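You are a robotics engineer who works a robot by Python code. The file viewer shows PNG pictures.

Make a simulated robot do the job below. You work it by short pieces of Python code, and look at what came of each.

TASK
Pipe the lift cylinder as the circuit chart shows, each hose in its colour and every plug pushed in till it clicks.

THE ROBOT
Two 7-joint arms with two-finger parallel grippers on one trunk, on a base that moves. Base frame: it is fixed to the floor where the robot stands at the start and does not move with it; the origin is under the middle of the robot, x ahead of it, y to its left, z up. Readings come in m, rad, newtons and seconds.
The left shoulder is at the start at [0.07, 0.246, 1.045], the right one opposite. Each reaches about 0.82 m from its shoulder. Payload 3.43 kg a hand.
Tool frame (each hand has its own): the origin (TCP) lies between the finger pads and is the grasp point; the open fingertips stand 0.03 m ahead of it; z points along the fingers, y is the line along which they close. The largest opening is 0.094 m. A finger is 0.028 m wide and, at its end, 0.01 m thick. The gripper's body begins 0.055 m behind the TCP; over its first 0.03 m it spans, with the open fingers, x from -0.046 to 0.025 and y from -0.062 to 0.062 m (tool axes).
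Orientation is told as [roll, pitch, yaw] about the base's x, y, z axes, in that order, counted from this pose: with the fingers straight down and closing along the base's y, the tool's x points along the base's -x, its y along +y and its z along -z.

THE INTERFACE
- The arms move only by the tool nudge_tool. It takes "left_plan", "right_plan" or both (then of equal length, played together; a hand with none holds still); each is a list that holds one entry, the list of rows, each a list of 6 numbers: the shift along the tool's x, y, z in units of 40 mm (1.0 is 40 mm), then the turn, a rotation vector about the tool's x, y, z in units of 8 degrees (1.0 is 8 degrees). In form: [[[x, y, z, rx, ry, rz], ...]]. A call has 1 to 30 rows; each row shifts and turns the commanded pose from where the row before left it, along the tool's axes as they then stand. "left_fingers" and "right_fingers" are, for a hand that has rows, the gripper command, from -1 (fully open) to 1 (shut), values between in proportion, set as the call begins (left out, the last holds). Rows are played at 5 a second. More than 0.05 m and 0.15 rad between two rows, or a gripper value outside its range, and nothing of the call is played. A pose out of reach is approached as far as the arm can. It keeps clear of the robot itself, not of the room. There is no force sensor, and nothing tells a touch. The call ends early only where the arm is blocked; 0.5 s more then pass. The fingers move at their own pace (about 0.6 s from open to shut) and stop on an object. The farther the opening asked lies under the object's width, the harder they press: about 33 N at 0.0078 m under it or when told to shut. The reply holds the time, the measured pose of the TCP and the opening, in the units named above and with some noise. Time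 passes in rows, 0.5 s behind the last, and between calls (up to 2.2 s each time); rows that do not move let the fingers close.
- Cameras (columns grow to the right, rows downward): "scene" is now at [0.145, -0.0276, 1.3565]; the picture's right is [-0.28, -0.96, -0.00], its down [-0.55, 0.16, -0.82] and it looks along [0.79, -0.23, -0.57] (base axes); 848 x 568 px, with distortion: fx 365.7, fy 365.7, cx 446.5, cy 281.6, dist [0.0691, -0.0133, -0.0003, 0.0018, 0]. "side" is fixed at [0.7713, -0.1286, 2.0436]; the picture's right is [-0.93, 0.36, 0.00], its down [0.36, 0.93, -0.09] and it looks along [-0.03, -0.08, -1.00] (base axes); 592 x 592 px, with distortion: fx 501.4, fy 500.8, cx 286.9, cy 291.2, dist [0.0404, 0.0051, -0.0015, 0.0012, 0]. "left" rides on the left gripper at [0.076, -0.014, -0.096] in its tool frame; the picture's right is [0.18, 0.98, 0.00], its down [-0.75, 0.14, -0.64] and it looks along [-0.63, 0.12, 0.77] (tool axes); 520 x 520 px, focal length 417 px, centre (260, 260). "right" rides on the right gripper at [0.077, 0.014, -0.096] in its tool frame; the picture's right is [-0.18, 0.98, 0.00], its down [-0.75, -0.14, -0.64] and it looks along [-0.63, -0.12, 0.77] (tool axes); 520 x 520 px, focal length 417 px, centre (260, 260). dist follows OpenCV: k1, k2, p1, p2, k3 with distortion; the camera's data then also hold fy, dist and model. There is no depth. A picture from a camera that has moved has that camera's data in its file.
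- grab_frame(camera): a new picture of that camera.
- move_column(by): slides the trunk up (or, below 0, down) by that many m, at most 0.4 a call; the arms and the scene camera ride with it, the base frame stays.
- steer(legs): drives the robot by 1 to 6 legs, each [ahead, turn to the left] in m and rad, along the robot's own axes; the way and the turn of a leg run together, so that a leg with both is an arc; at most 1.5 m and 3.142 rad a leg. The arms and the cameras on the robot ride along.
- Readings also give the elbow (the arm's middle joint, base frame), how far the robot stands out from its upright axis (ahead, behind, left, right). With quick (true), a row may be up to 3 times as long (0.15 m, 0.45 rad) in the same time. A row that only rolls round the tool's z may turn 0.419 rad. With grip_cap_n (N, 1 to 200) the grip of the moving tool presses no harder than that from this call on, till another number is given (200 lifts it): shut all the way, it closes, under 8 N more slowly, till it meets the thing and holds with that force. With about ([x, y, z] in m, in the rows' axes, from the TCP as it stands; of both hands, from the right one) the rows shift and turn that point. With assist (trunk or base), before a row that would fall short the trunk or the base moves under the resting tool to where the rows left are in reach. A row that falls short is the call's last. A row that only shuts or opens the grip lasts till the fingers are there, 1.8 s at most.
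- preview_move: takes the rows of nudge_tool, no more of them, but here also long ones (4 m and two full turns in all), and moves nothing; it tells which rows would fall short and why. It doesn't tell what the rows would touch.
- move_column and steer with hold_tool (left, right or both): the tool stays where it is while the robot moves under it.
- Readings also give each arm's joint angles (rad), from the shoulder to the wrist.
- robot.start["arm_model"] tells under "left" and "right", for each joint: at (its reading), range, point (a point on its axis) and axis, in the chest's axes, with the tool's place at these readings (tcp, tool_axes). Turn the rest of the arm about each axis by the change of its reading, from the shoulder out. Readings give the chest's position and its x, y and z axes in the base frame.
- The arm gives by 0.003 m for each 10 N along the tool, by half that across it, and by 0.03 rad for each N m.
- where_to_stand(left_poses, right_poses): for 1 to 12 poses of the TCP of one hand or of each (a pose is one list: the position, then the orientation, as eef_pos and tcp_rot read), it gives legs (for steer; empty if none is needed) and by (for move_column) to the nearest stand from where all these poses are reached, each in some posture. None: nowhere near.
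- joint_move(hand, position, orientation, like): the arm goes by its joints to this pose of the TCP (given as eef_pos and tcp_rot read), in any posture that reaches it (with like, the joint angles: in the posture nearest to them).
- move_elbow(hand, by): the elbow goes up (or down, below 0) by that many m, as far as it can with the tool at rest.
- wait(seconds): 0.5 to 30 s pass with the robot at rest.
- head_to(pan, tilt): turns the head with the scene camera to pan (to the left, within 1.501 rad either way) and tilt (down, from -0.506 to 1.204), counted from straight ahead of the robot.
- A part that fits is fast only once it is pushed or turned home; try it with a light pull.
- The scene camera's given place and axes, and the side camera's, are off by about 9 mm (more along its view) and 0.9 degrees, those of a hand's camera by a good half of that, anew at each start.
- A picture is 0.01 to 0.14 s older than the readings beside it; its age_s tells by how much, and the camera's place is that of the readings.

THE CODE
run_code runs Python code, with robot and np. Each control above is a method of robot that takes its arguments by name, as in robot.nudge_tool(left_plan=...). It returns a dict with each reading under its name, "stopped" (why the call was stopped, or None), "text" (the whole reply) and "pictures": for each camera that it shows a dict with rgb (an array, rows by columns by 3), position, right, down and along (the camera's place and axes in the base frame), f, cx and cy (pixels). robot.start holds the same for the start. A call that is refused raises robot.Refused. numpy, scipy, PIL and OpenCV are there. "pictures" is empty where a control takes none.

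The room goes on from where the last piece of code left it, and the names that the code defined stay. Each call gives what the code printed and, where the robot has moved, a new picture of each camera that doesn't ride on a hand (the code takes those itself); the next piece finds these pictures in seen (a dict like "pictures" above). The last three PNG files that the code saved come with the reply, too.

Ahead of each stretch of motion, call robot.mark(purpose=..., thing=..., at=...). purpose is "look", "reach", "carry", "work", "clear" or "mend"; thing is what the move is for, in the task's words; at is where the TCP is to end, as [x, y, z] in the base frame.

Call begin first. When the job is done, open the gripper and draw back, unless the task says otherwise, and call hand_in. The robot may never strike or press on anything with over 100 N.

Request:
begin()

```text
The code runs in /workdir/runs/start0.
time: 0.0
left_eef_pos: [0.4665, 0.0182, 1.2274]
left_tcp_rot: [0.0, 0.0, 0.001]
left_width: 0.0938
left_joint angles: [2.698, -0.077, 0.761, 0.895, 0.625, -2.363, 1.539]
left_elbow: [0.2103, 0.2053, 1.2953]
right_eef_pos: [0.3546, -0.3339, 1.1724]
right_tcp_rot: [-0.001, 0.001, 0.002]
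right_width: 0.0938
right_joint angles: [2.96, 1.101, 0.902, 1.798, 0.374, -2.82, 1.92]
right_elbow: [0.1166, -0.4924, 1.1899]
trunk travel left (down, up): [-0.625, 0.215]
robot x, y, heading: [0.0028, 0.0004, -0.001]
stands out: [0.516, 0.272, 0.309, 0.57]
chest position: [-0.0, -0.0005, 1.044]
chest axes: [[1.0, 0.0, -0.0001], [0.0, 1.0, 0.0002], [0.0001, -0.0002, 1.0]]
head pan, tilt: [-0.281, 0.606]
at 0 s; pictures: scene, side
```

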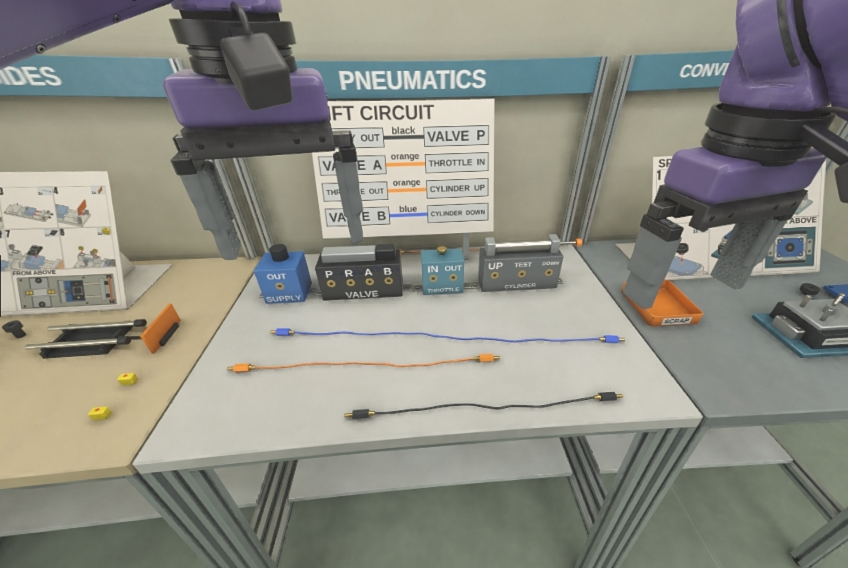

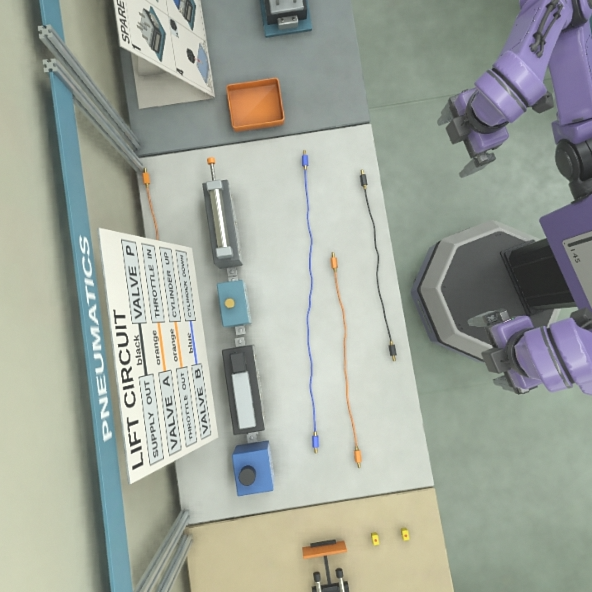

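```python
import cv2, json
from PIL import Image
S=robot.start
print(S.keys())
for k,v in S['pictures'].items():
    print(k,{a:(b if a!='rgb' else b.shape) for a,b in v.items()})
print(S['arm_model'])
print(S['text'])
def crop(p,box,s,name):
    im=p['rgb'] if isinstance(p,dict) else p
    x0,y0,x1,y1=box
    c=cv2.resize(im[y0:y1,x0:x1],None,fx=s,fy=s,interpolation=cv2.INTER_CUBIC)
    Image.fromarray(c).save(name)
crop(S['pictures']['scene'],(230,80,640,320),3.5,'a.png')
crop(S['pictures']['side'],(80,120,440,520),3,'b.png')
```

```text
dict_keys(['stopped', 'text', 'time', 'left_eef_pos', 'left_tcp_rot', 'left_width', 'left_joint angles', 'left_elbow', 'right_eef_pos', 'right_tcp_rot', 'right_width', 'right_joint angles', 'right_elbow', 'trunk travel left (down, up)', 'robot x, y, heading', 'stands out', 'chest position', 'chest axes', 'head pan, tilt', 'pictures', 'arm_model'])
scene {'position': array([ 0.145 , -0.0276,  1.3565]), 'right': array([-2.771e-01, -9.608e-01, -1.000e-04]), 'down': array([-0.5474,  0.158 , -0.8218]), 'along': array([ 0.7897, -0.2277, -0.5697]), 'f': 365.7, 'cx': 446.5, 'cy': 281.6, 'fy': 365.7, 'dist': array([ 0.0691, -0.0133, -0.0003,  0.0018,  0.    ]), 'model': 'radial', 'age_s': 0.047, 'rgb': (568, 848, 3)}
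right {'position': array([ 0.2794, -0.3203,  1.2691]), 'right': array([1.837e-01, 9.830e-01, 7.000e-04]), 'down': array([ 0.7531, -0.1412,  0.6425]), 'along': array([ 0.6316, -0.1175, -0.7663]), 'f': 417.4, 'cx': 260.0, 'cy': 260.0, 'age_s': 0.047, 'rgb': (520, 520, 3)}
left {'position': array([0.3872, 0.0057, 1.3231]), 'right': array([-0.1851,  0.9827, -0.    ]), 'down': array([0.7537, 0.1419, 0.6417]), 'along': array([ 0.6307,  0.1188, -0.767 ]), 'f': 417.4, 'cx': 260.0, 'cy': 260.0, 'age_s': 0.033, 'rgb': (520, 520, 3)}
side {'position': array([ 0.7713, -0.1286,  2.0436]), 'right': array([-0.9321,  0.3621,  0.    ]), 'down': array([ 0.3608,  0.9286, -0.0871]), 'along': array([-0.0316, -0.0812, -0.9962]), 'f': 501.4, 'cx': 286.9, 'cy': 291.2, 'fy': 500.8, 'dist': array([ 0.0404,  0.0051, -0.0015,  0.0012,  0.    ]), 'model': 'radial', 'age_s': 0.064, 'rgb': (592, 592, 3)}
{'left': {'at': [2.69915, -0.07679, 0.76166, 0.89588, 0.62465, -2.36265, 1.5399], 'range': [[-1.15192, 2.96706], [-0.40143, 2.56563], [-2.56563, 2.56563], [0.03491, 2.51327], [-2.86234, 2.86234], [-2.86234, 2.86234], [-3.00197, 3.00197]], 'point': [[0.0699, 0.1772, 0.0], [0.0699, 0.2465, 0.0], [0.107, 0.2398, 0.0783], [0.2122, 0.2039, 0.2503], [0.2917, 0.1522, 0.3082], [0.4645, 0.0192, 0.3728], [0.4645, 0.0192, 0.3178]], 'axis': [[0.0, -1.0, 0.0002], [-0.9037, 0.0001, 0.4281], [-0.4269, 0.0765, -0.9011], [0.6474, 0.7216, -0.2454], [-0.7597, 0.5851, -0.2839], [-0.8657, -0.0267, 0.4998], [-0.0004, 0.0002, 1.0]], 'slides': [False, False, False, False, False, False, False], 'tcp': [0.4646, 0.0191, 0.1828], 'tool_axes': [[-1.0, -0.0001, -0.0004], [-0.0001, 1.0, -0.0002], [0.0004, -0.0002, -1.0]]}, 'right': {'at': [2.96008, 1.10183, 0.90321, 1.79839, 0.3742, -2.81958, 1.92056], 'range': [[-1.15192, 2.96706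], [-0.40143, 2.56563], [-2.56563, 2.56563], [0.03491, 2.51327], [-2.86234, 2.86234], [-2.86234, 2.86234], [-3.00197, 3.00197]], 'point': [[0.0699, -0.1769, 0.0001], [0.0699, -0.2461, 0.0001], [0.077, -0.3236, 0.0387], [0.1153, -0.4938, 0.146], [0.1973, -0.4587, 0.2121], [0.356, -0.3343, 0.3172], [0.3561, -0.3342, 0.2622]], 'axis': [[0.0, -1.0, 0.0002], [0.9836, 0.0, -0.1804], [0.0815, -0.892, 0.4446], [-0.6728, 0.2799, 0.6849], [0.698, 0.5471, 0.4621], [0.8137, 0.2977, -0.4992], [0.001, 0.0005, -1.0]], 'slides': [False, False, False, False, False, False, False], 'tcp': [0.3562, -0.3342, 0.1272], 'tool_axes': [[-1.0, -0.001, -0.001], [-0.001, 1.0, 0.0005], [0.001, 0.0005, -1.0]]}}
time: 0.0
left_eef_pos: [0.4665, 0.0182, 1.2274]
left_tcp_rot: [0.0, 0.0, 0.001]
left_width: 0.0938
left_joint angles: [2.698, -0.077, 0.761, 0.895, 0.625, -2.363, 1.539]
left_elbow: [0.2103, 0.2053, 1.2953]
right_eef_pos: [0.3546, -0.3339, 1.1724]
right_tcp_rot: [-0.001, 0.001, 0.002]
right_width: 0.0938
right_joint angles: [2.96, 1.101, 0.902, 1.798, 0.374, -2.82, 1.92]
right_elbow: [0.1166, -0.4924, 1.1899]
trunk travel left (down, up): [-0.625, 0.215]
robot x, y, heading: [0.0028, 0.0004, -0.001]
stands out: [0.516, 0.272, 0.309, 0.57]
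chest position: [-0.0, -0.0005, 1.044]
chest axes: [[1.0, 0.0, -0.0001], [0.0, 1.0, 0.0002], [0.0001, -0.0002, 1.0]]
head pan, tilt: [-0.281, 0.606]
at 0 s; pictures: a.png, b.png
```

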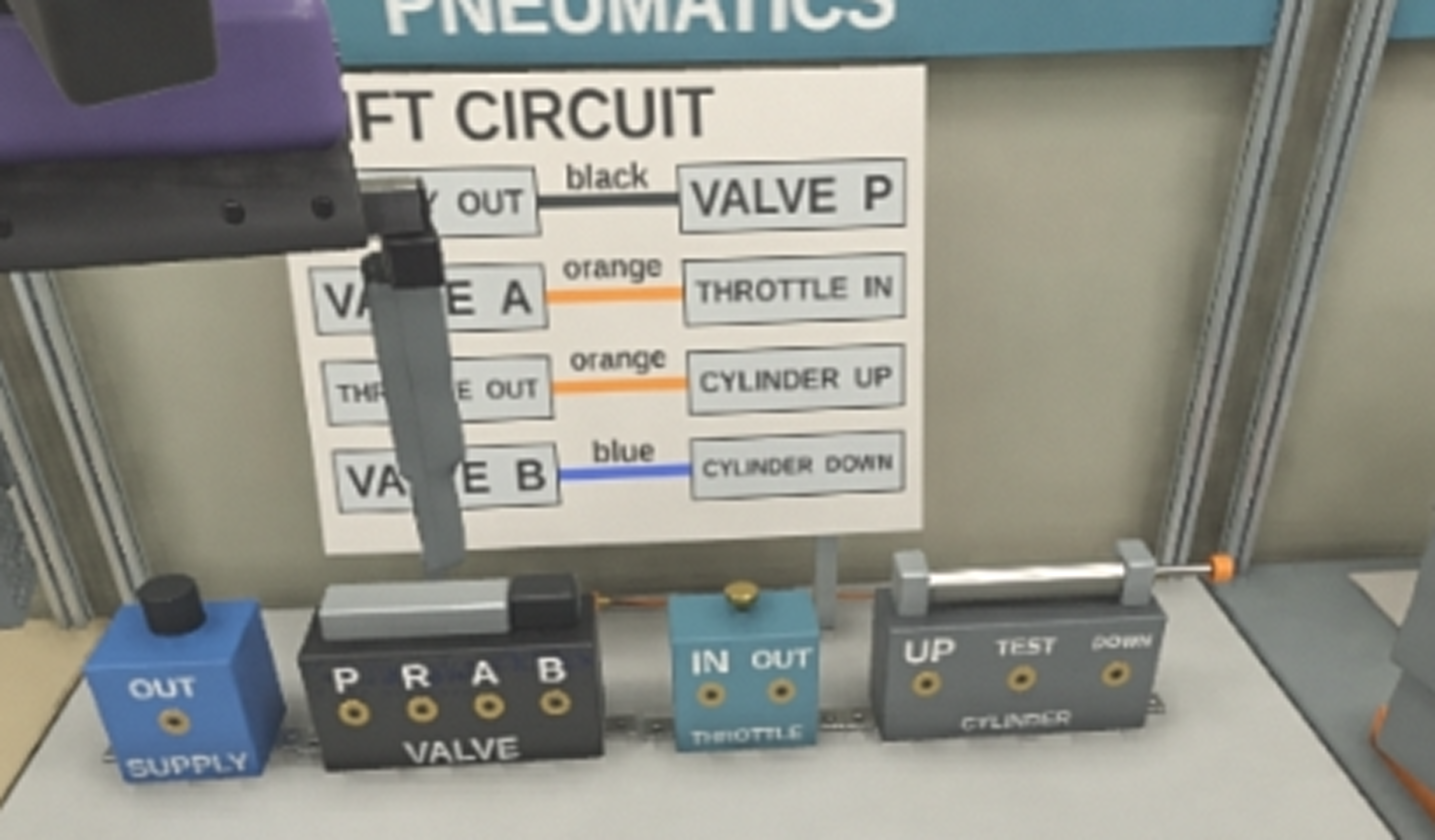

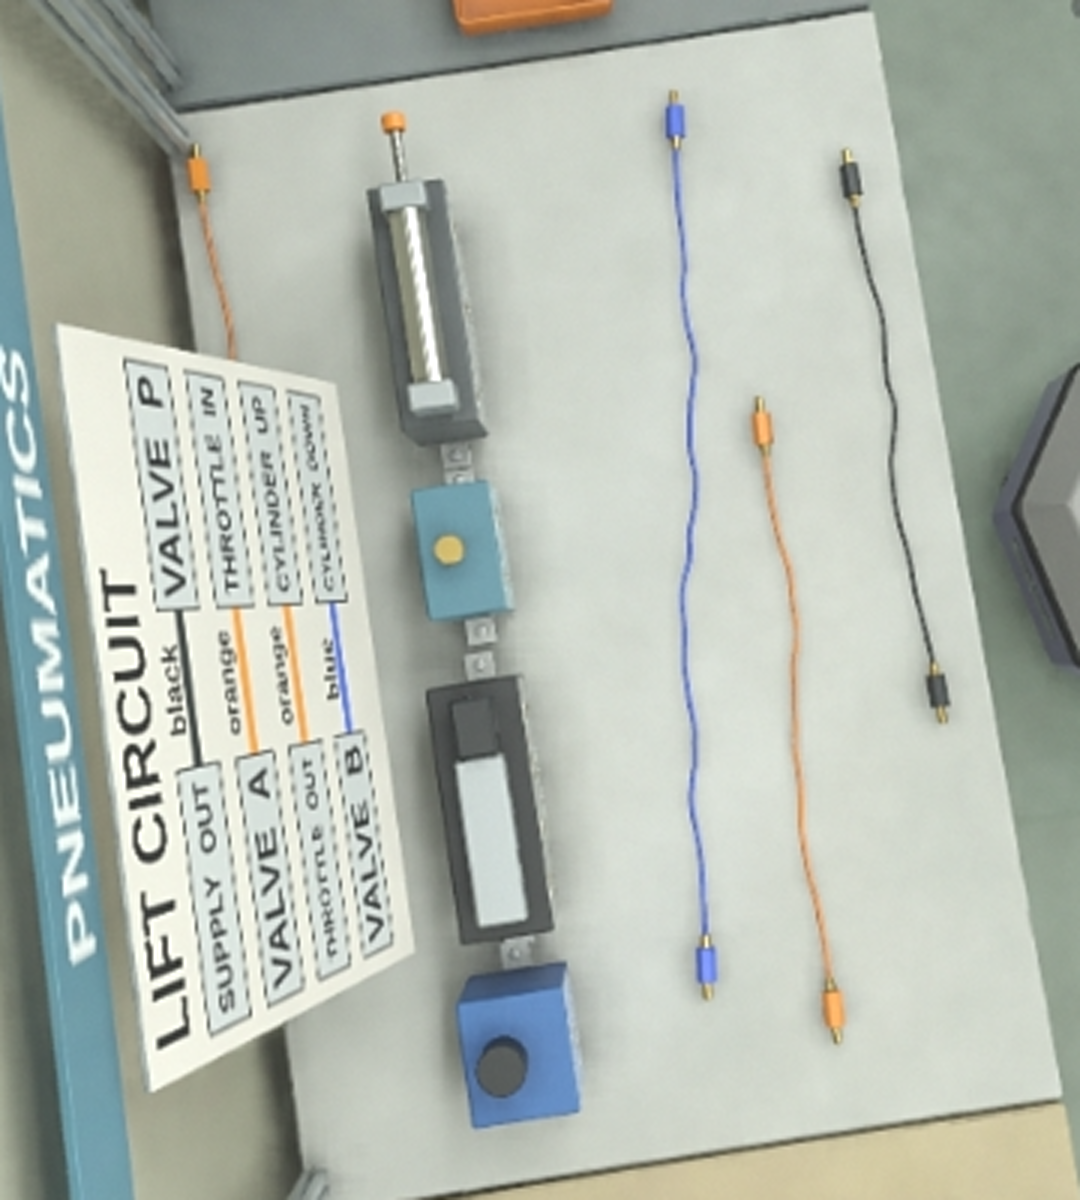

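```python
P0=S['pictures']
Image.fromarray(np.hstack([P0['left']['rgb'],P0['right']['rgb']])).resize((1872,936),Image.BICUBIC).save('a.png')
crop(P0['scene'],(210,300,440,440),6,'b.png')
crop(P0['scene'],(430,300,660,440),6,'c.png')
```

```text
at 0 s; pictures: a.png, b.png, c.png
```

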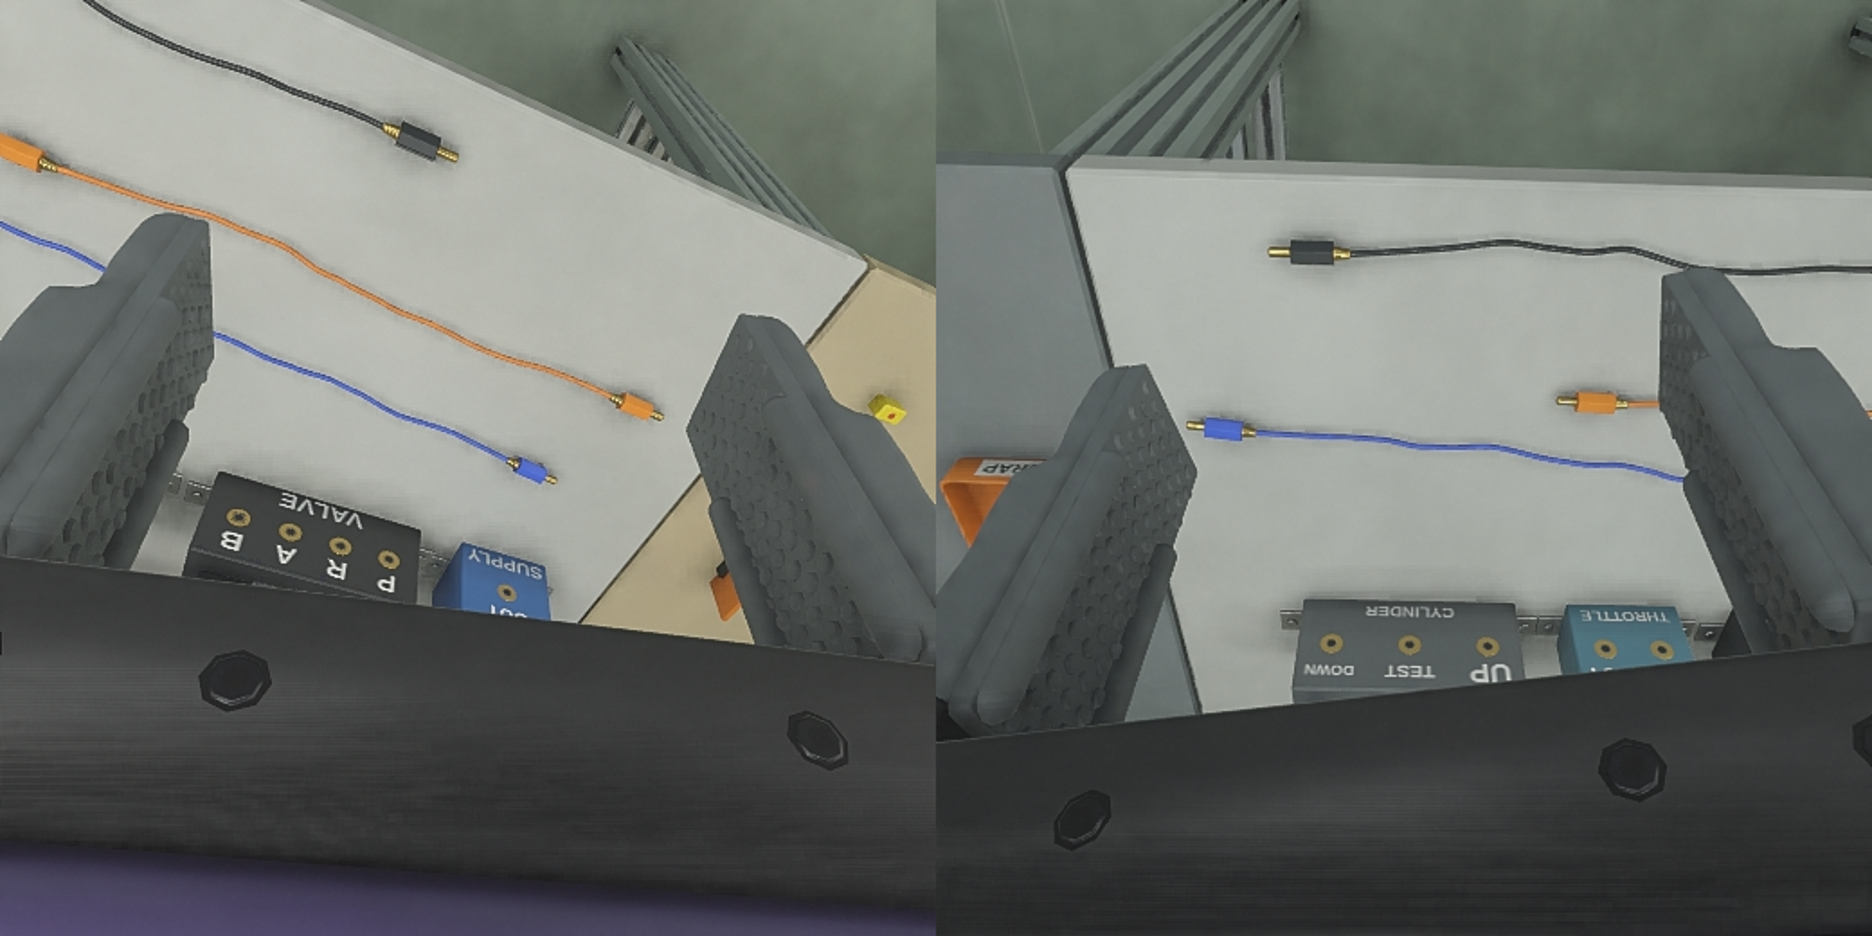

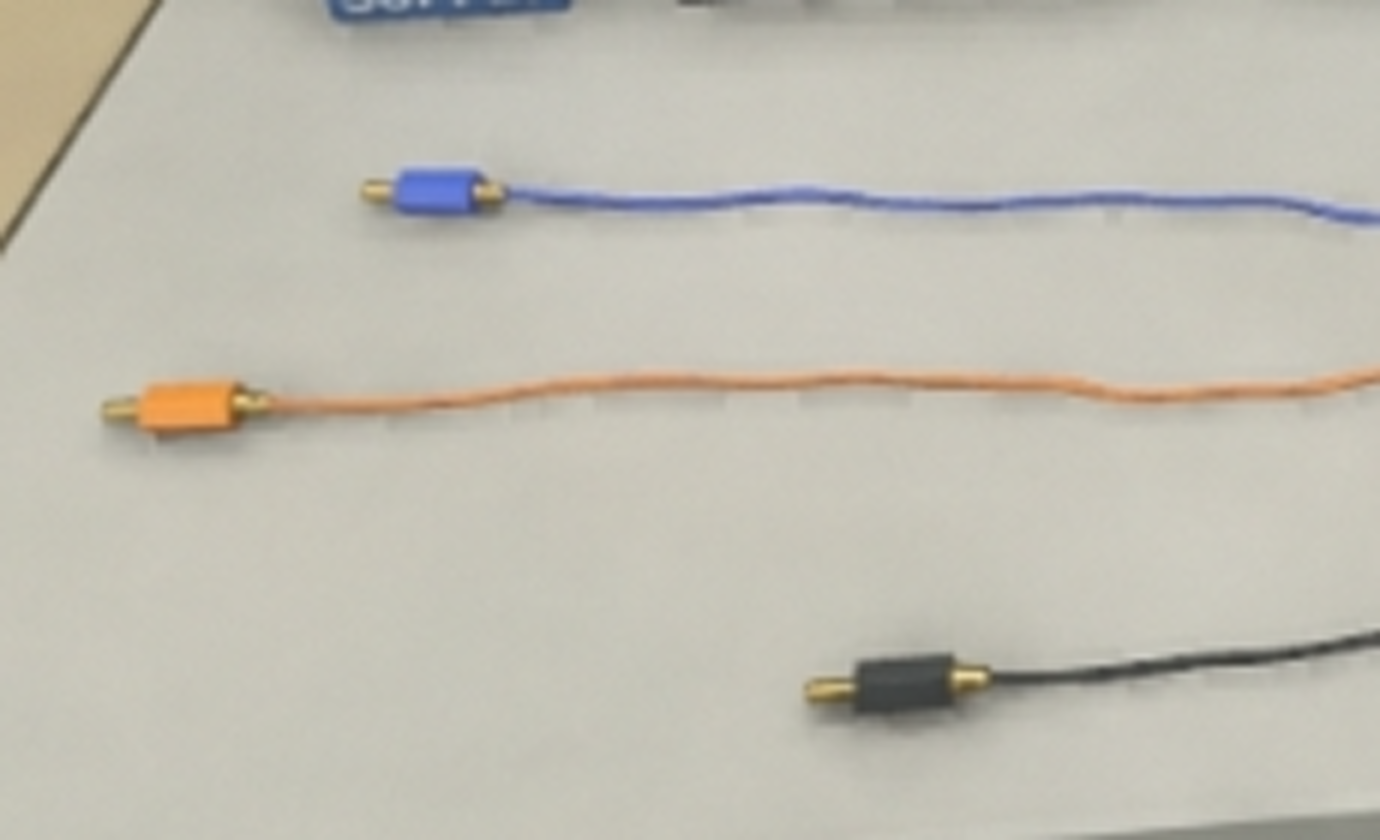

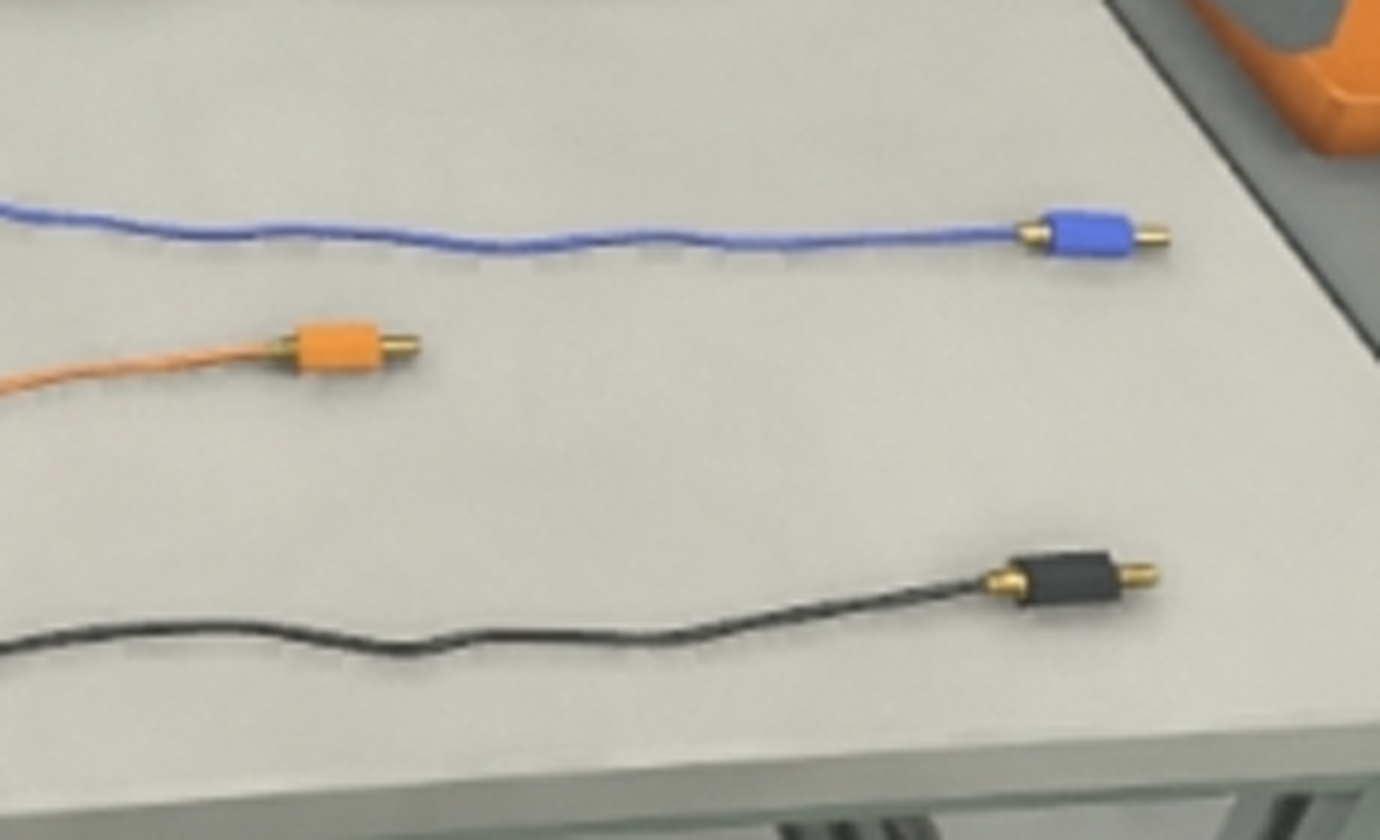

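```python
from scipy.spatial.transform import Rotation as Rot
from scipy.optimize import least_squares
np.set_printoptions(precision=4,suppress=True,linewidth=160)
def camR(p):
    M=np.array([p['right'],p['down'],p['along']],float).T
    u,s,vt=np.linalg.svd(M); return u@vt
def Kd(p):
    K=np.array([[p['f'],0,p['cx']],[0,p.get('fy',p['f']),p['cy']],[0,0,1.]])
    return K,np.array(p.get('dist',np.zeros(5)),float)
def ray(p,uv):
    K,d=Kd(p)
    n=cv2.undistortPoints(np.array(uv,float).reshape(1,1,2),K,d).ravel()
    v=camR(p)@np.array([n[0],n[1],1]); return np.array(p['position'],float),v/np.linalg.norm(v)
def proj(p,X):
    K,d=Kd(p); X=np.atleast_2d(X)
    Xc=(X-np.array(p['position']))@camR(p)
    uv,_=cv2.projectPoints(Xc.reshape(-1,1,3),np.zeros(3),np.zeros(3),K,d)
    uv=uv.reshape(-1,2); return uv[0] if len(uv)==1 else uv
def tri(obs):
    A=np.zeros((3,3));b=np.zeros(3);rs=[]
    for p,uv in obs:
        o,v=ray(p,uv);M=np.eye(3)-np.outer(v,v);A+=M;b+=M@o;rs.append((o,M))
    X=np.linalg.solve(A,b); return X,[float(np.linalg.norm(M@(X-o))) for o,M in rs]
def onz(p,uv,z):
    o,v=ray(p,uv); return o+v*(z-o[2])/v[2]
def grab(cam,n=4):
    ims=[];
    for i in range(n):
        r=robot.grab_frame(camera=cam); p=r['pictures'][cam]; ims.append(p['rgb'].astype(float))
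    p=dict(p); p['rgb']=np.clip(np.mean(ims,0)+.5,0,255).astype(np.uint8); p['r']={k:v for k,v in r.items() if k not in('pictures','text')}
    return p
def gcrop(p,box,s,name=None,step=10,pts=None):
    im=p['rgb'] if isinstance(p,dict) else p
    x0,y0,x1,y1=[int(v) for v in box]
    pad=200; imp=cv2.copyMakeBorder(im,pad,pad,pad,pad,cv2.BORDER_CONSTANT)
    c=cv2.resize(imp[y0+pad:y1+pad,x0+pad:x1+pad],None,fx=s,fy=s,interpolation=cv2.INTER_CUBIC).copy()
    if step:
        for x in range(-(-x0//step)*step,x1,step):
            X=int((x-x0+.5)*s); cv2.line(c,(X,0),(X,8),(255,0,0),1); cv2.putText(c,str(x),(X-12,20),0,.38,(255,0,0),1)
        for y in range(-(-y0//step)*step,y1,step):
            Y=int((y-y0+.5)*s); cv2.line(c,(0,Y),(8,Y),(255,0,0),1); cv2.putText(c,str(y),(10,Y+4),0,.38,(255,0,0),1)
    if pts is not None:
        for u,v in np.atleast_2d(pts):
            cv2.drawMarker(c,(int((u-x0+.5)*s),int((v-y0+.5)*s)),(255,0,255),cv2.MARKER_CROSS,9,1)
    if name: Image.fromarray(c).save(name)
    return c
A0={c:grab(c,6) for c in ['scene','side','left','right']}
for c in A0: print(c,A0[c]['position'],A0[c]['along'])
print(A0['left']['r'])
gcrop(A0['scene'],(250,235,590,310),5,'a.png',20)
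gcrop(A0['left'],(90,225,330,350),6,'b.png',20)
gcrop(A0['right'],(180,320,450,400),6,'c.png',20)
```

```text
scene [ 0.145  -0.0276  1.3565] [ 0.7897 -0.2277 -0.5697]
side [ 0.7713 -0.1286  2.0436] [-0.0316 -0.0812 -0.9962]
left [0.3872 0.0057 1.3231] [ 0.6307  0.1188 -0.767 ]
right [ 0.2794 -0.3203  1.2691] [ 0.6316 -0.1175 -0.7663]
{'stopped': None, 'taken': ''}
at 0 s; pictures: a.png, b.png, c.png
```

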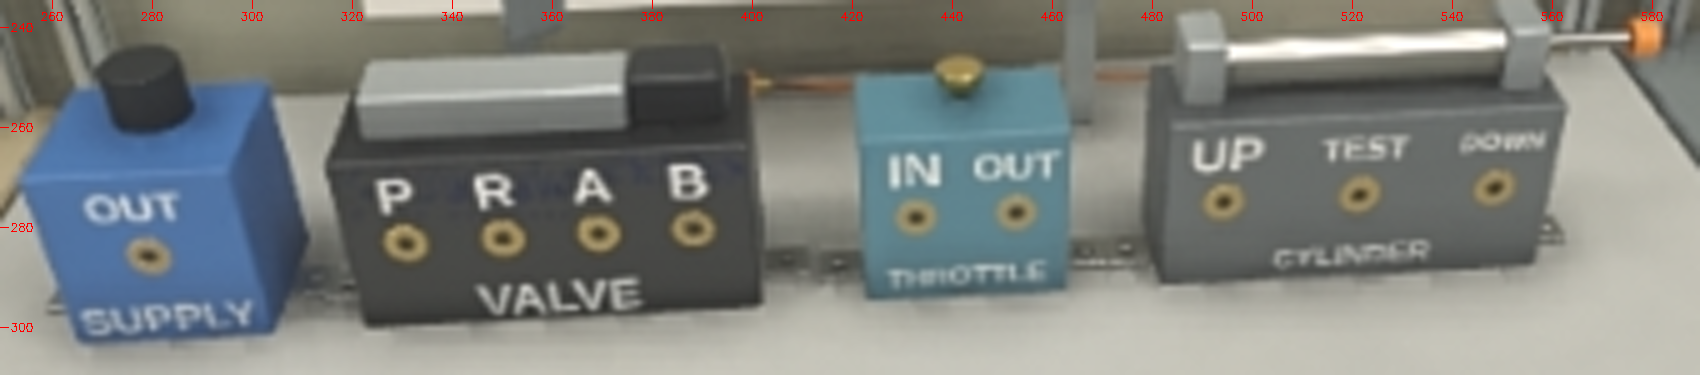

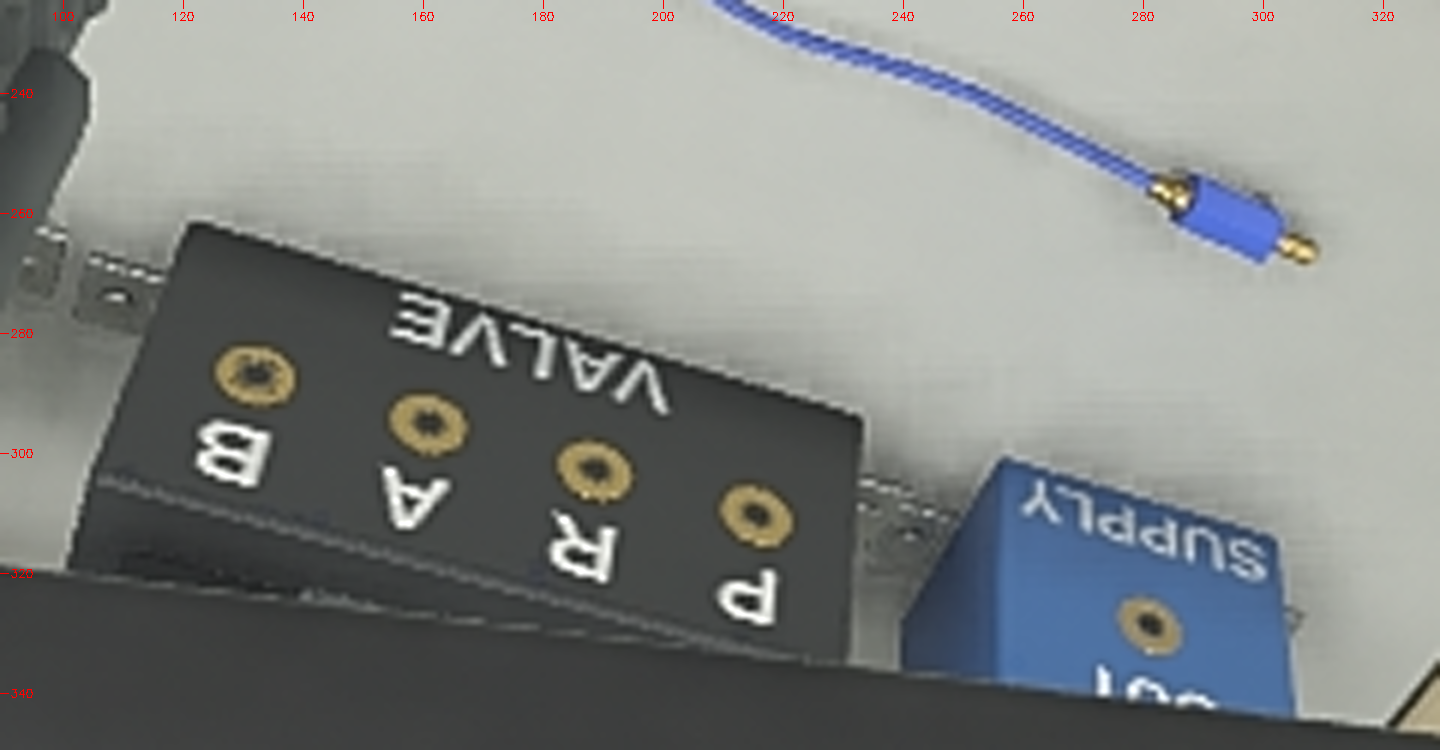

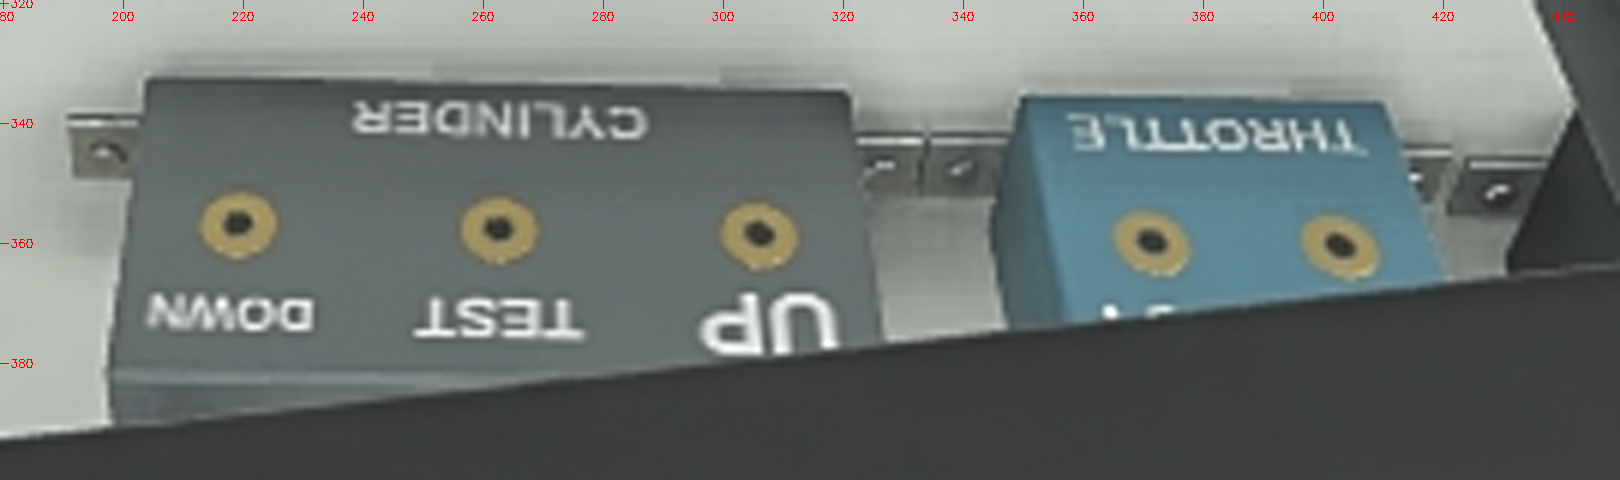

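```python
from scipy import ndimage as ndi
def ring(p,uv,r,dbg=False):
    im=p['rgb'].astype(np.float32); u,v=uv; s=8
    x0,y0=int(round(u-r)),int(round(v-r)); n=int(2*r)+1
    pad=100; imp=cv2.copyMakeBorder(im,pad,pad,pad,pad,cv2.BORDER_REPLICATE)
    c=cv2.resize(imp[y0+pad:y0+n+pad,x0+pad:x0+n+pad],None,fx=s,fy=s,interpolation=cv2.INTER_CUBIC)
    sc=c[...,0]-c[...,2]
    bg=np.median(np.r_[sc[0],sc[-1],sc[:,0],sc[:,-1]]); hi=np.percentile(sc,97)
    m=sc>(bg+hi)/2
    lab,nl=ndi.label(ndi.binary_fill_holes(m)); 
    sz=ndi.sum(lab>0,lab,range(1,nl+1)); k=np.argmax(sz)+1
    mm=(lab==k).astype(np.uint8)
    cs,_=cv2.findContours(mm,cv2.RETR_EXTERNAL,cv2.CHAIN_APPROX_NONE)
    h=cv2.convexHull(max(cs,key=len)); mm=np.zeros_like(mm); cv2.fillConvexPoly(mm,h,1)
    cs,_=cv2.findContours(mm,cv2.RETR_EXTERNAL,cv2.CHAIN_APPROX_NONE)
    e=cv2.fitEllipse(cs[0])
    out=np.array([x0+(e[0][0]+.5)/s-.5,y0+(e[0][1]+.5)/s-.5])
    if dbg: return out,np.array(e[1])/s,e[2]
    return out
obs={}
def add(name,cam,uv): obs.setdefault(name,{})[cam]=np.array(uv,float)
for n,uv in dict(S=(279.3,285.8),P=(330.8,283),R=(350,282),A=(369.3,281),B=(388.3,280.2),IN=(432.8,278),OUT=(452.8,277),UP=(494.4,275),TEST=(521.5,273.5),DOWN=(548.4,272)).items():
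    o=ring(A0['scene'],uv,6,True); add(n,'scene',o[0]); print(n,o)
for n,uv in dict(S=(281,328.6),P=(215.5,310.3),R=(188.7,302.8),A=(160.8,295),B=(132,287)).items():
    o=ring(A0['left'],uv,9,True); add(n,'left',o[0]); print(n,o)
for n,uv in dict(IN=(402.8,360.3),OUT=(371.4,359.7),UP=(306,358.4),TEST=(262.5,357.6),DOWN=(219,356.7)).items():
    o=ring(A0['right'],uv,9,True); add(n,'right',o[0]); print(n,o)
def blob(p,uv,r,col,dbg=False):
    im=p['rgb'].astype(np.float32); u,v=uv; s=8
    x0,y0=int(round(u-r)),int(round(v-r)); n=int(2*r)+1
    pad=100; imp=cv2.copyMakeBorder(im,pad,pad,pad,pad,cv2.BORDER_REPLICATE)
    c=cv2.resize(imp[y0+pad:y0+n+pad,x0+pad:x0+n+pad],None,fx=s,fy=s,interpolation=cv2.INTER_CUBIC)
    if col=='blue': sc=c[...,2]-c[...,0]; th=50
    elif col=='orange': sc=c[...,0]-c[...,1]; th=50
    else: sc=-c[...,0]; th=-120
    m=(sc>th).astype(np.uint8)
    d=cv2.distanceTransform(m,cv2.DIST_L2,5); k=int(d.max()*1.0)|1
    m=cv2.morphologyEx(m,cv2.MORPH_OPEN,cv2.getStructuringElement(cv2.MORPH_ELLIPSE,(k,k)))
    lab,nl=ndi.label(m); sz=ndi.sum(lab>0,lab,range(1,nl+1)); k=np.argmax(sz)+1
    cy,cx=ndi.center_of_mass(lab==k)
    return np.array([x0+(cx+.5)/s-.5,y0+(cy+.5)/s-.5])
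G={'scene':dict(blL=(282,331.5),blR=(611,339),orL=(241,367.5),orR=(486,358),bkL=(360.5,413.5),bkR=(607.5,396)),
 'side':dict(blL=(315.5,441.5),blR=(305,160),orL=(357.5,456.5),orR=(334,262),bkL=(392.3,350),bkR=(363.5,179.5),o2R=(146,177.5)),
 'left':dict(blL=(294,261),orL=(354,225),bkL=(233,78)),
 'right':dict(blR=(160,238),orR=(366,223),bkR=(209,140))}
COL=dict(bl='blue',bk='black',o2='orange'); COL['or']='orange'
for cam in G:
    for n,uv in G[cam].items():
        add(n,cam,blob(A0[cam],uv,14 if cam in('scene','side') else 20,COL[n[:2]]))
for n,o in obs.items():
    if len(o)>1:
        X,e=tri([(A0[c],uv) for c,uv in o.items()]); print(n,X,np.round(e,4),o)
gcrop(A0['side'],(100,130,260,330),6,'a.png',10)
gcrop(A0['side'],(100,330,280,530),6,'b.png',10)
```

```text
S (array([279.3345, 285.7548]), array([6.9508, 9.0521]), 110.2309799194336)
P (array([330.6822, 283.1009]), array([7.5397, 9.2988]), 107.09811401367188)
R (array([350.199 , 282.2196]), array([7.556 , 9.1233]), 100.2867660522461)
A (array([369.2436, 281.2202]), array([7.5287, 9.0566]), 98.62210083007812)
B (array([388.2021, 280.271 ]), array([7.5853, 9.0878]), 91.57736206054688)
IN (array([432.7726, 278.0023]), array([7.1669, 8.1712]), 83.7037353515625)
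OUT (array([452.8446, 276.957 ]), array([7.2161, 8.1493]), 78.255126953125)
UP (array([494.2506, 274.846 ]), array([7.234 , 8.5679]), 70.43263244628906)
TEST (array([521.4753, 273.3891]), array([7.0832, 8.792 ]), 64.29754638671875)
DOWN (array([548.4452, 272.0363]), array([6.9384, 8.8603]), 65.96392059326172)
S (array([281.1764, 328.8886]), array([ 8.1054, 11.4914]), 129.05337524414062)
P (array([215.6224, 310.5692]), array([ 9.2803, 12.4907]), 119.06851959228516)
R (array([188.6786, 303.0527]), array([ 9.4952, 12.6883]), 111.47930908203125)
A (array([160.9085, 295.2091]), array([ 9.6438, 12.9257]), 106.76129150390625)
B (array([132.1649, 287.1479]), array([ 9.8283, 13.5982]), 101.87772369384766)
IN (array([402.9145, 360.7059]), array([ 9.4007, 13.5527]), 117.01465606689453)
OUT (array([371.5505, 360.0981]), array([ 9.8038, 13.0847]), 114.9038314819336)
UP (array([306.0858, 358.7927]), array([10.449 , 12.7282]), 106.28845977783203)
TEST (array([262.6741, 357.7931]), array([10.5618, 12.7129]), 93.92891693115234)
DOWN (array([219.2981, 356.9873]), array([10.5977, 12.6562]), 82.92677307128906)
S [0.8716 0.1348 0.8936] [0.0042 0.0042] {'scene': array([279.3345, 285.7548]), 'left': array([281.1764, 328.8886])}
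P [0.8357 0.0285 0.9051] [0.0038 0.0038] {'scene': array([330.6822, 283.1009]), 'left': array([215.6224, 310.5692])}
R [ 0.8248 -0.0114  0.9072] [0.0035 0.0035] {'scene': array([350.199 , 282.2196]), 'left': array([188.6786, 303.0527])}
A [ 0.8126 -0.0505  0.9106] [0.0033 0.0033] {'scene': array([369.2436, 281.2202]), 'left': array([160.9085, 295.2091])}
B [ 0.8023 -0.0893  0.9125] [0.003 0.003] {'scene': array([388.2021, 280.271 ]), 'left': array([132.1649, 287.1479])}
IN [ 0.8571 -0.198   0.8631] [0.0026 0.0026] {'scene': array([432.7726, 278.0023]), 'right': array([402.9145, 360.7059])}
OUT [ 0.8497 -0.2465  0.8613] [0.0021 0.0021] {'scene': array([452.8446, 276.957 ]), 'right': array([371.5505, 360.0981])}
UP [ 0.8349 -0.3487  0.8568] [0.0011 0.0011] {'scene': array([494.2506, 274.846 ]), 'right': array([306.0858, 358.7927])}
TEST [ 0.8253 -0.4177  0.8535] [0.0002 0.0002] {'scene': array([521.4753, 273.3891]), 'right': array([262.6741, 357.7931])}
DOWN [ 0.8172 -0.488   0.849 ] [0.0005 0.0005] {'scene': array([548.4452, 272.0363]), 'right': array([219.2981, 356.9873])}
blL [0.798  0.1381 0.8217] [0.008  0.0077 0.0046] {'scene': array([281.9813, 331.3298]), 'side': array([315.1957, 441.3183]), 'left': array([295.1488, 261.4618])}
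blR [ 0.5783 -0.5083  0.8351] [0.0088 0.0074 0.0018] {'scene': array([611.5314, 338.4943]), 'side': array([304.692 , 159.6896]), 'right': array([158.9597, 238.1125])}
orL [0.7162 0.2052 0.8208] [0.0065 0.0074 0.0051] {'scene': array([240.659 , 367.2626]), 'side': array([357.4939, 455.9269]), 'left': array([353.3767, 225.8476])}
orR [ 0.6028 -0.2448  0.8338] [0.0058 0.0072 0.0016] {'scene': array([486.0363, 357.333 ]), 'side': array([333.6588, 262.2578]), 'right': array([366.4623, 223.3851])}
bkL [0.5448 0.0011 0.8228] [0.0065 0.0058 0.007 ] {'scene': array([360.0623, 414.5023]), 'side': array([391.89  , 349.7723]), 'left': array([232.1137,  78.0459])}
bkR [ 0.4611 -0.412   0.8325] [0.0059 0.0056 0.0018] {'scene': array([608.2294, 396.3279]), 'side': array([362.8393, 179.458 ]), 'right': array([208.3525, 139.7475])}
at 0 s; pictures: a.png, b.png
```

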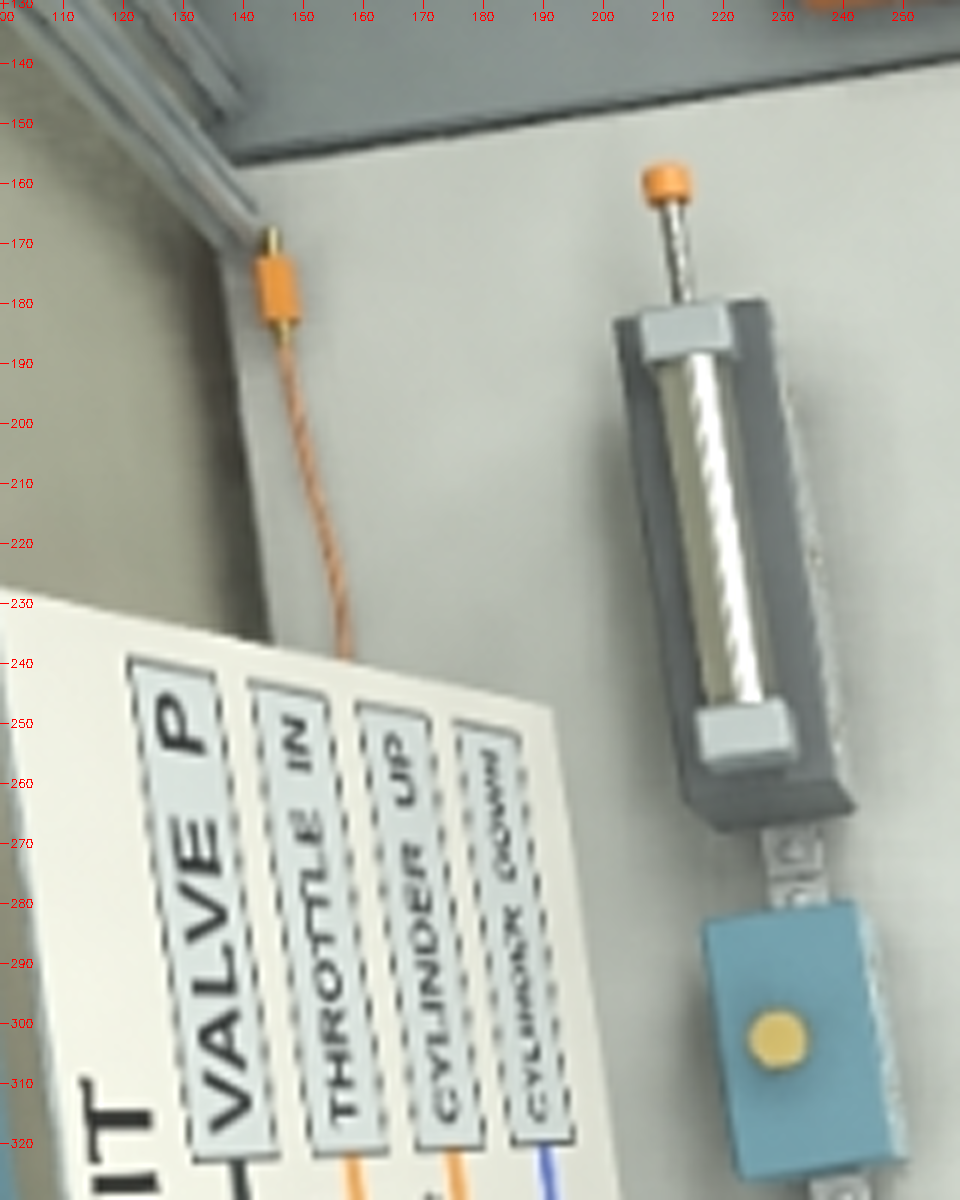

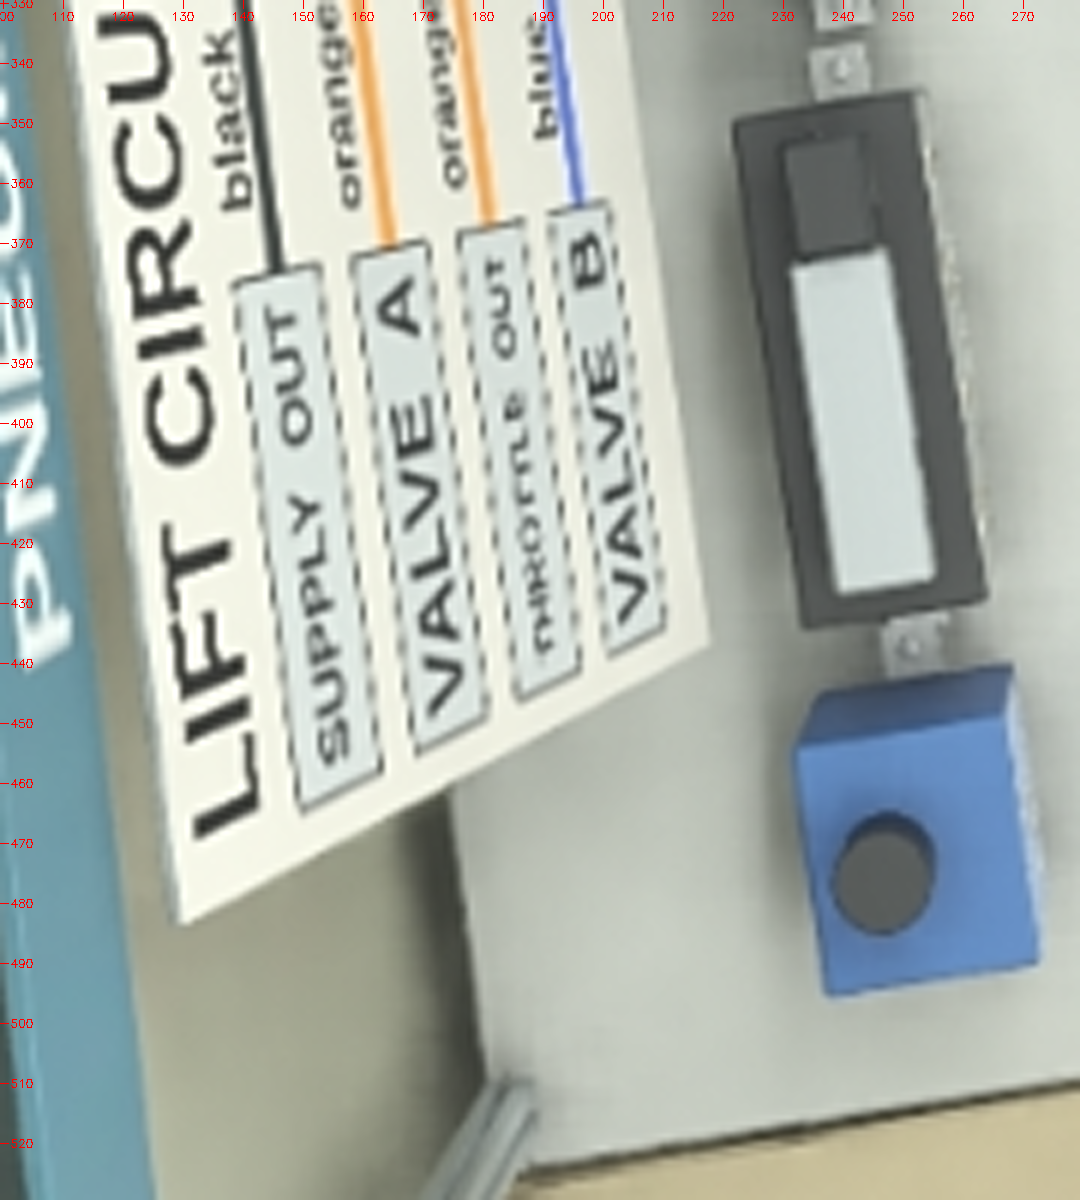

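```python
PICS={c+'0':(c,A0[c]) for c in A0}
OBS=[]  # (name,picid,uv,sigma)
for n,o in obs.items():
    for c,uv in o.items():
        if n!='o2R': OBS.append((n,c+'0',uv,0.3 if n[0].isupper() else 0.6))
def px(box,s,X,Y): return (box[0]+X/s-.5,box[1]+Y/s-.5)
bs=(250,235);bl=(90,225);br=(180,320);ba=(100,130);bb=(100,330)
def ad(n,pic,uv,s=1.0): OBS.append((n,pic,np.array(uv,float),s))
# block corners (front-top)
ad('sup_tl','scene0',px(bs,5,22,180));ad('sup_tl','side0',px(bb,6,1037,963))
ad('sup_tr','scene0',px(bs,5,228,171));ad('sup_tr','side0',px(bb,6,1004,714))
ad('sup_br','scene0',px(bs,5,275,331));ad('sup_br','side0',px(bb,6,1013,664));ad('sup_br','left0',px(bl,6,1004,456))
ad('sup_bl','scene0',px(bs,5,78,343));ad('sup_bl','left0',px(bl,6,1278,534))
ad('sup_btr','scene0',px(bs,5,272,83));ad('sup_btr','side0',px(bb,6,793,749))
ad('val_tl','scene0',px(bs,5,326,162));ad('val_tl','side0',px(bb,6,987,601))
ad('val_tr','scene0',px(bs,5,756,145));ad('val_tr','side0',px(bb,6,916,91));ad('val_tr','left0',px(bl,6,96,478))
ad('val_bl','scene0',px(bs,5,366,327));ad('val_bl','left0',px(bl,6,864,416))
ad('val_br','scene0',px(bs,5,762,305));ad('val_br','left0',px(bl,6,191,220))
ad('thr_tl','scene0',px(bs,5,857,142));ad('thr_tl','side0',px(ba,6,893,1160))
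ad('thr_tr','scene0',px(bs,5,1070,134));ad('thr_tr','side0',px(ba,6,855,902))
ad('thr_bl','scene0',px(bs,5,866,299));ad('thr_bl','right0',px(br,6,1384,101))
ad('thr_br','scene0',px(bs,5,1066,289));ad('thr_br','right0',px(br,6,1021,95))
ad('cyl_bl','scene0',px(bs,5,1161,284));ad('cyl_bl','right0',px(br,6,849,92));ad('cyl_bl','side0',px(ba,6,856,808))
ad('cyl_br','scene0',px(bs,5,1535,263));ad('cyl_br','right0',px(br,6,146,78))
ad('cyl_tr','scene0',px(bs,5,1566,103));ad('cyl_tr','right0',px(br,6,108,372));ad('cyl_tr','side0',px(ba,6,766,298))
ad('knob','scene0',px(bs,5,960,68));ad('knob','side0',px(ba,6,778,1039))
ad('rod','scene0',px(bs,5,1646,36));ad('rod','side0',px(ba,6,667,183))
c1=gcrop(A0['scene'],(115,445,165,485),8);c2=gcrop(A0['scene'],(675,400,725,440),8);c3=gcrop(A0['side'],(345,105,395,145),8);c4=gcrop(A0['side'],(410,470,460,510),8)
c5=gcrop(A0['left'],(455,125,505,165),8);c6=gcrop(A0['right'],(45,75,95,115),8)
c7=gcrop(A0['scene'],(470,85,520,125),8);c8=gcrop(A0['scene'],(470,210,520,250),8);c9=gcrop(A0['side'],(80,210,130,250),8)
Image.fromarray(np.vstack([np.hstack([c1,c2,c3]),np.hstack([c4,c5,c6]),np.hstack([c7,c8,c9])])).save('a.png')
```

```text
at 0 s; pictures: a.png
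```

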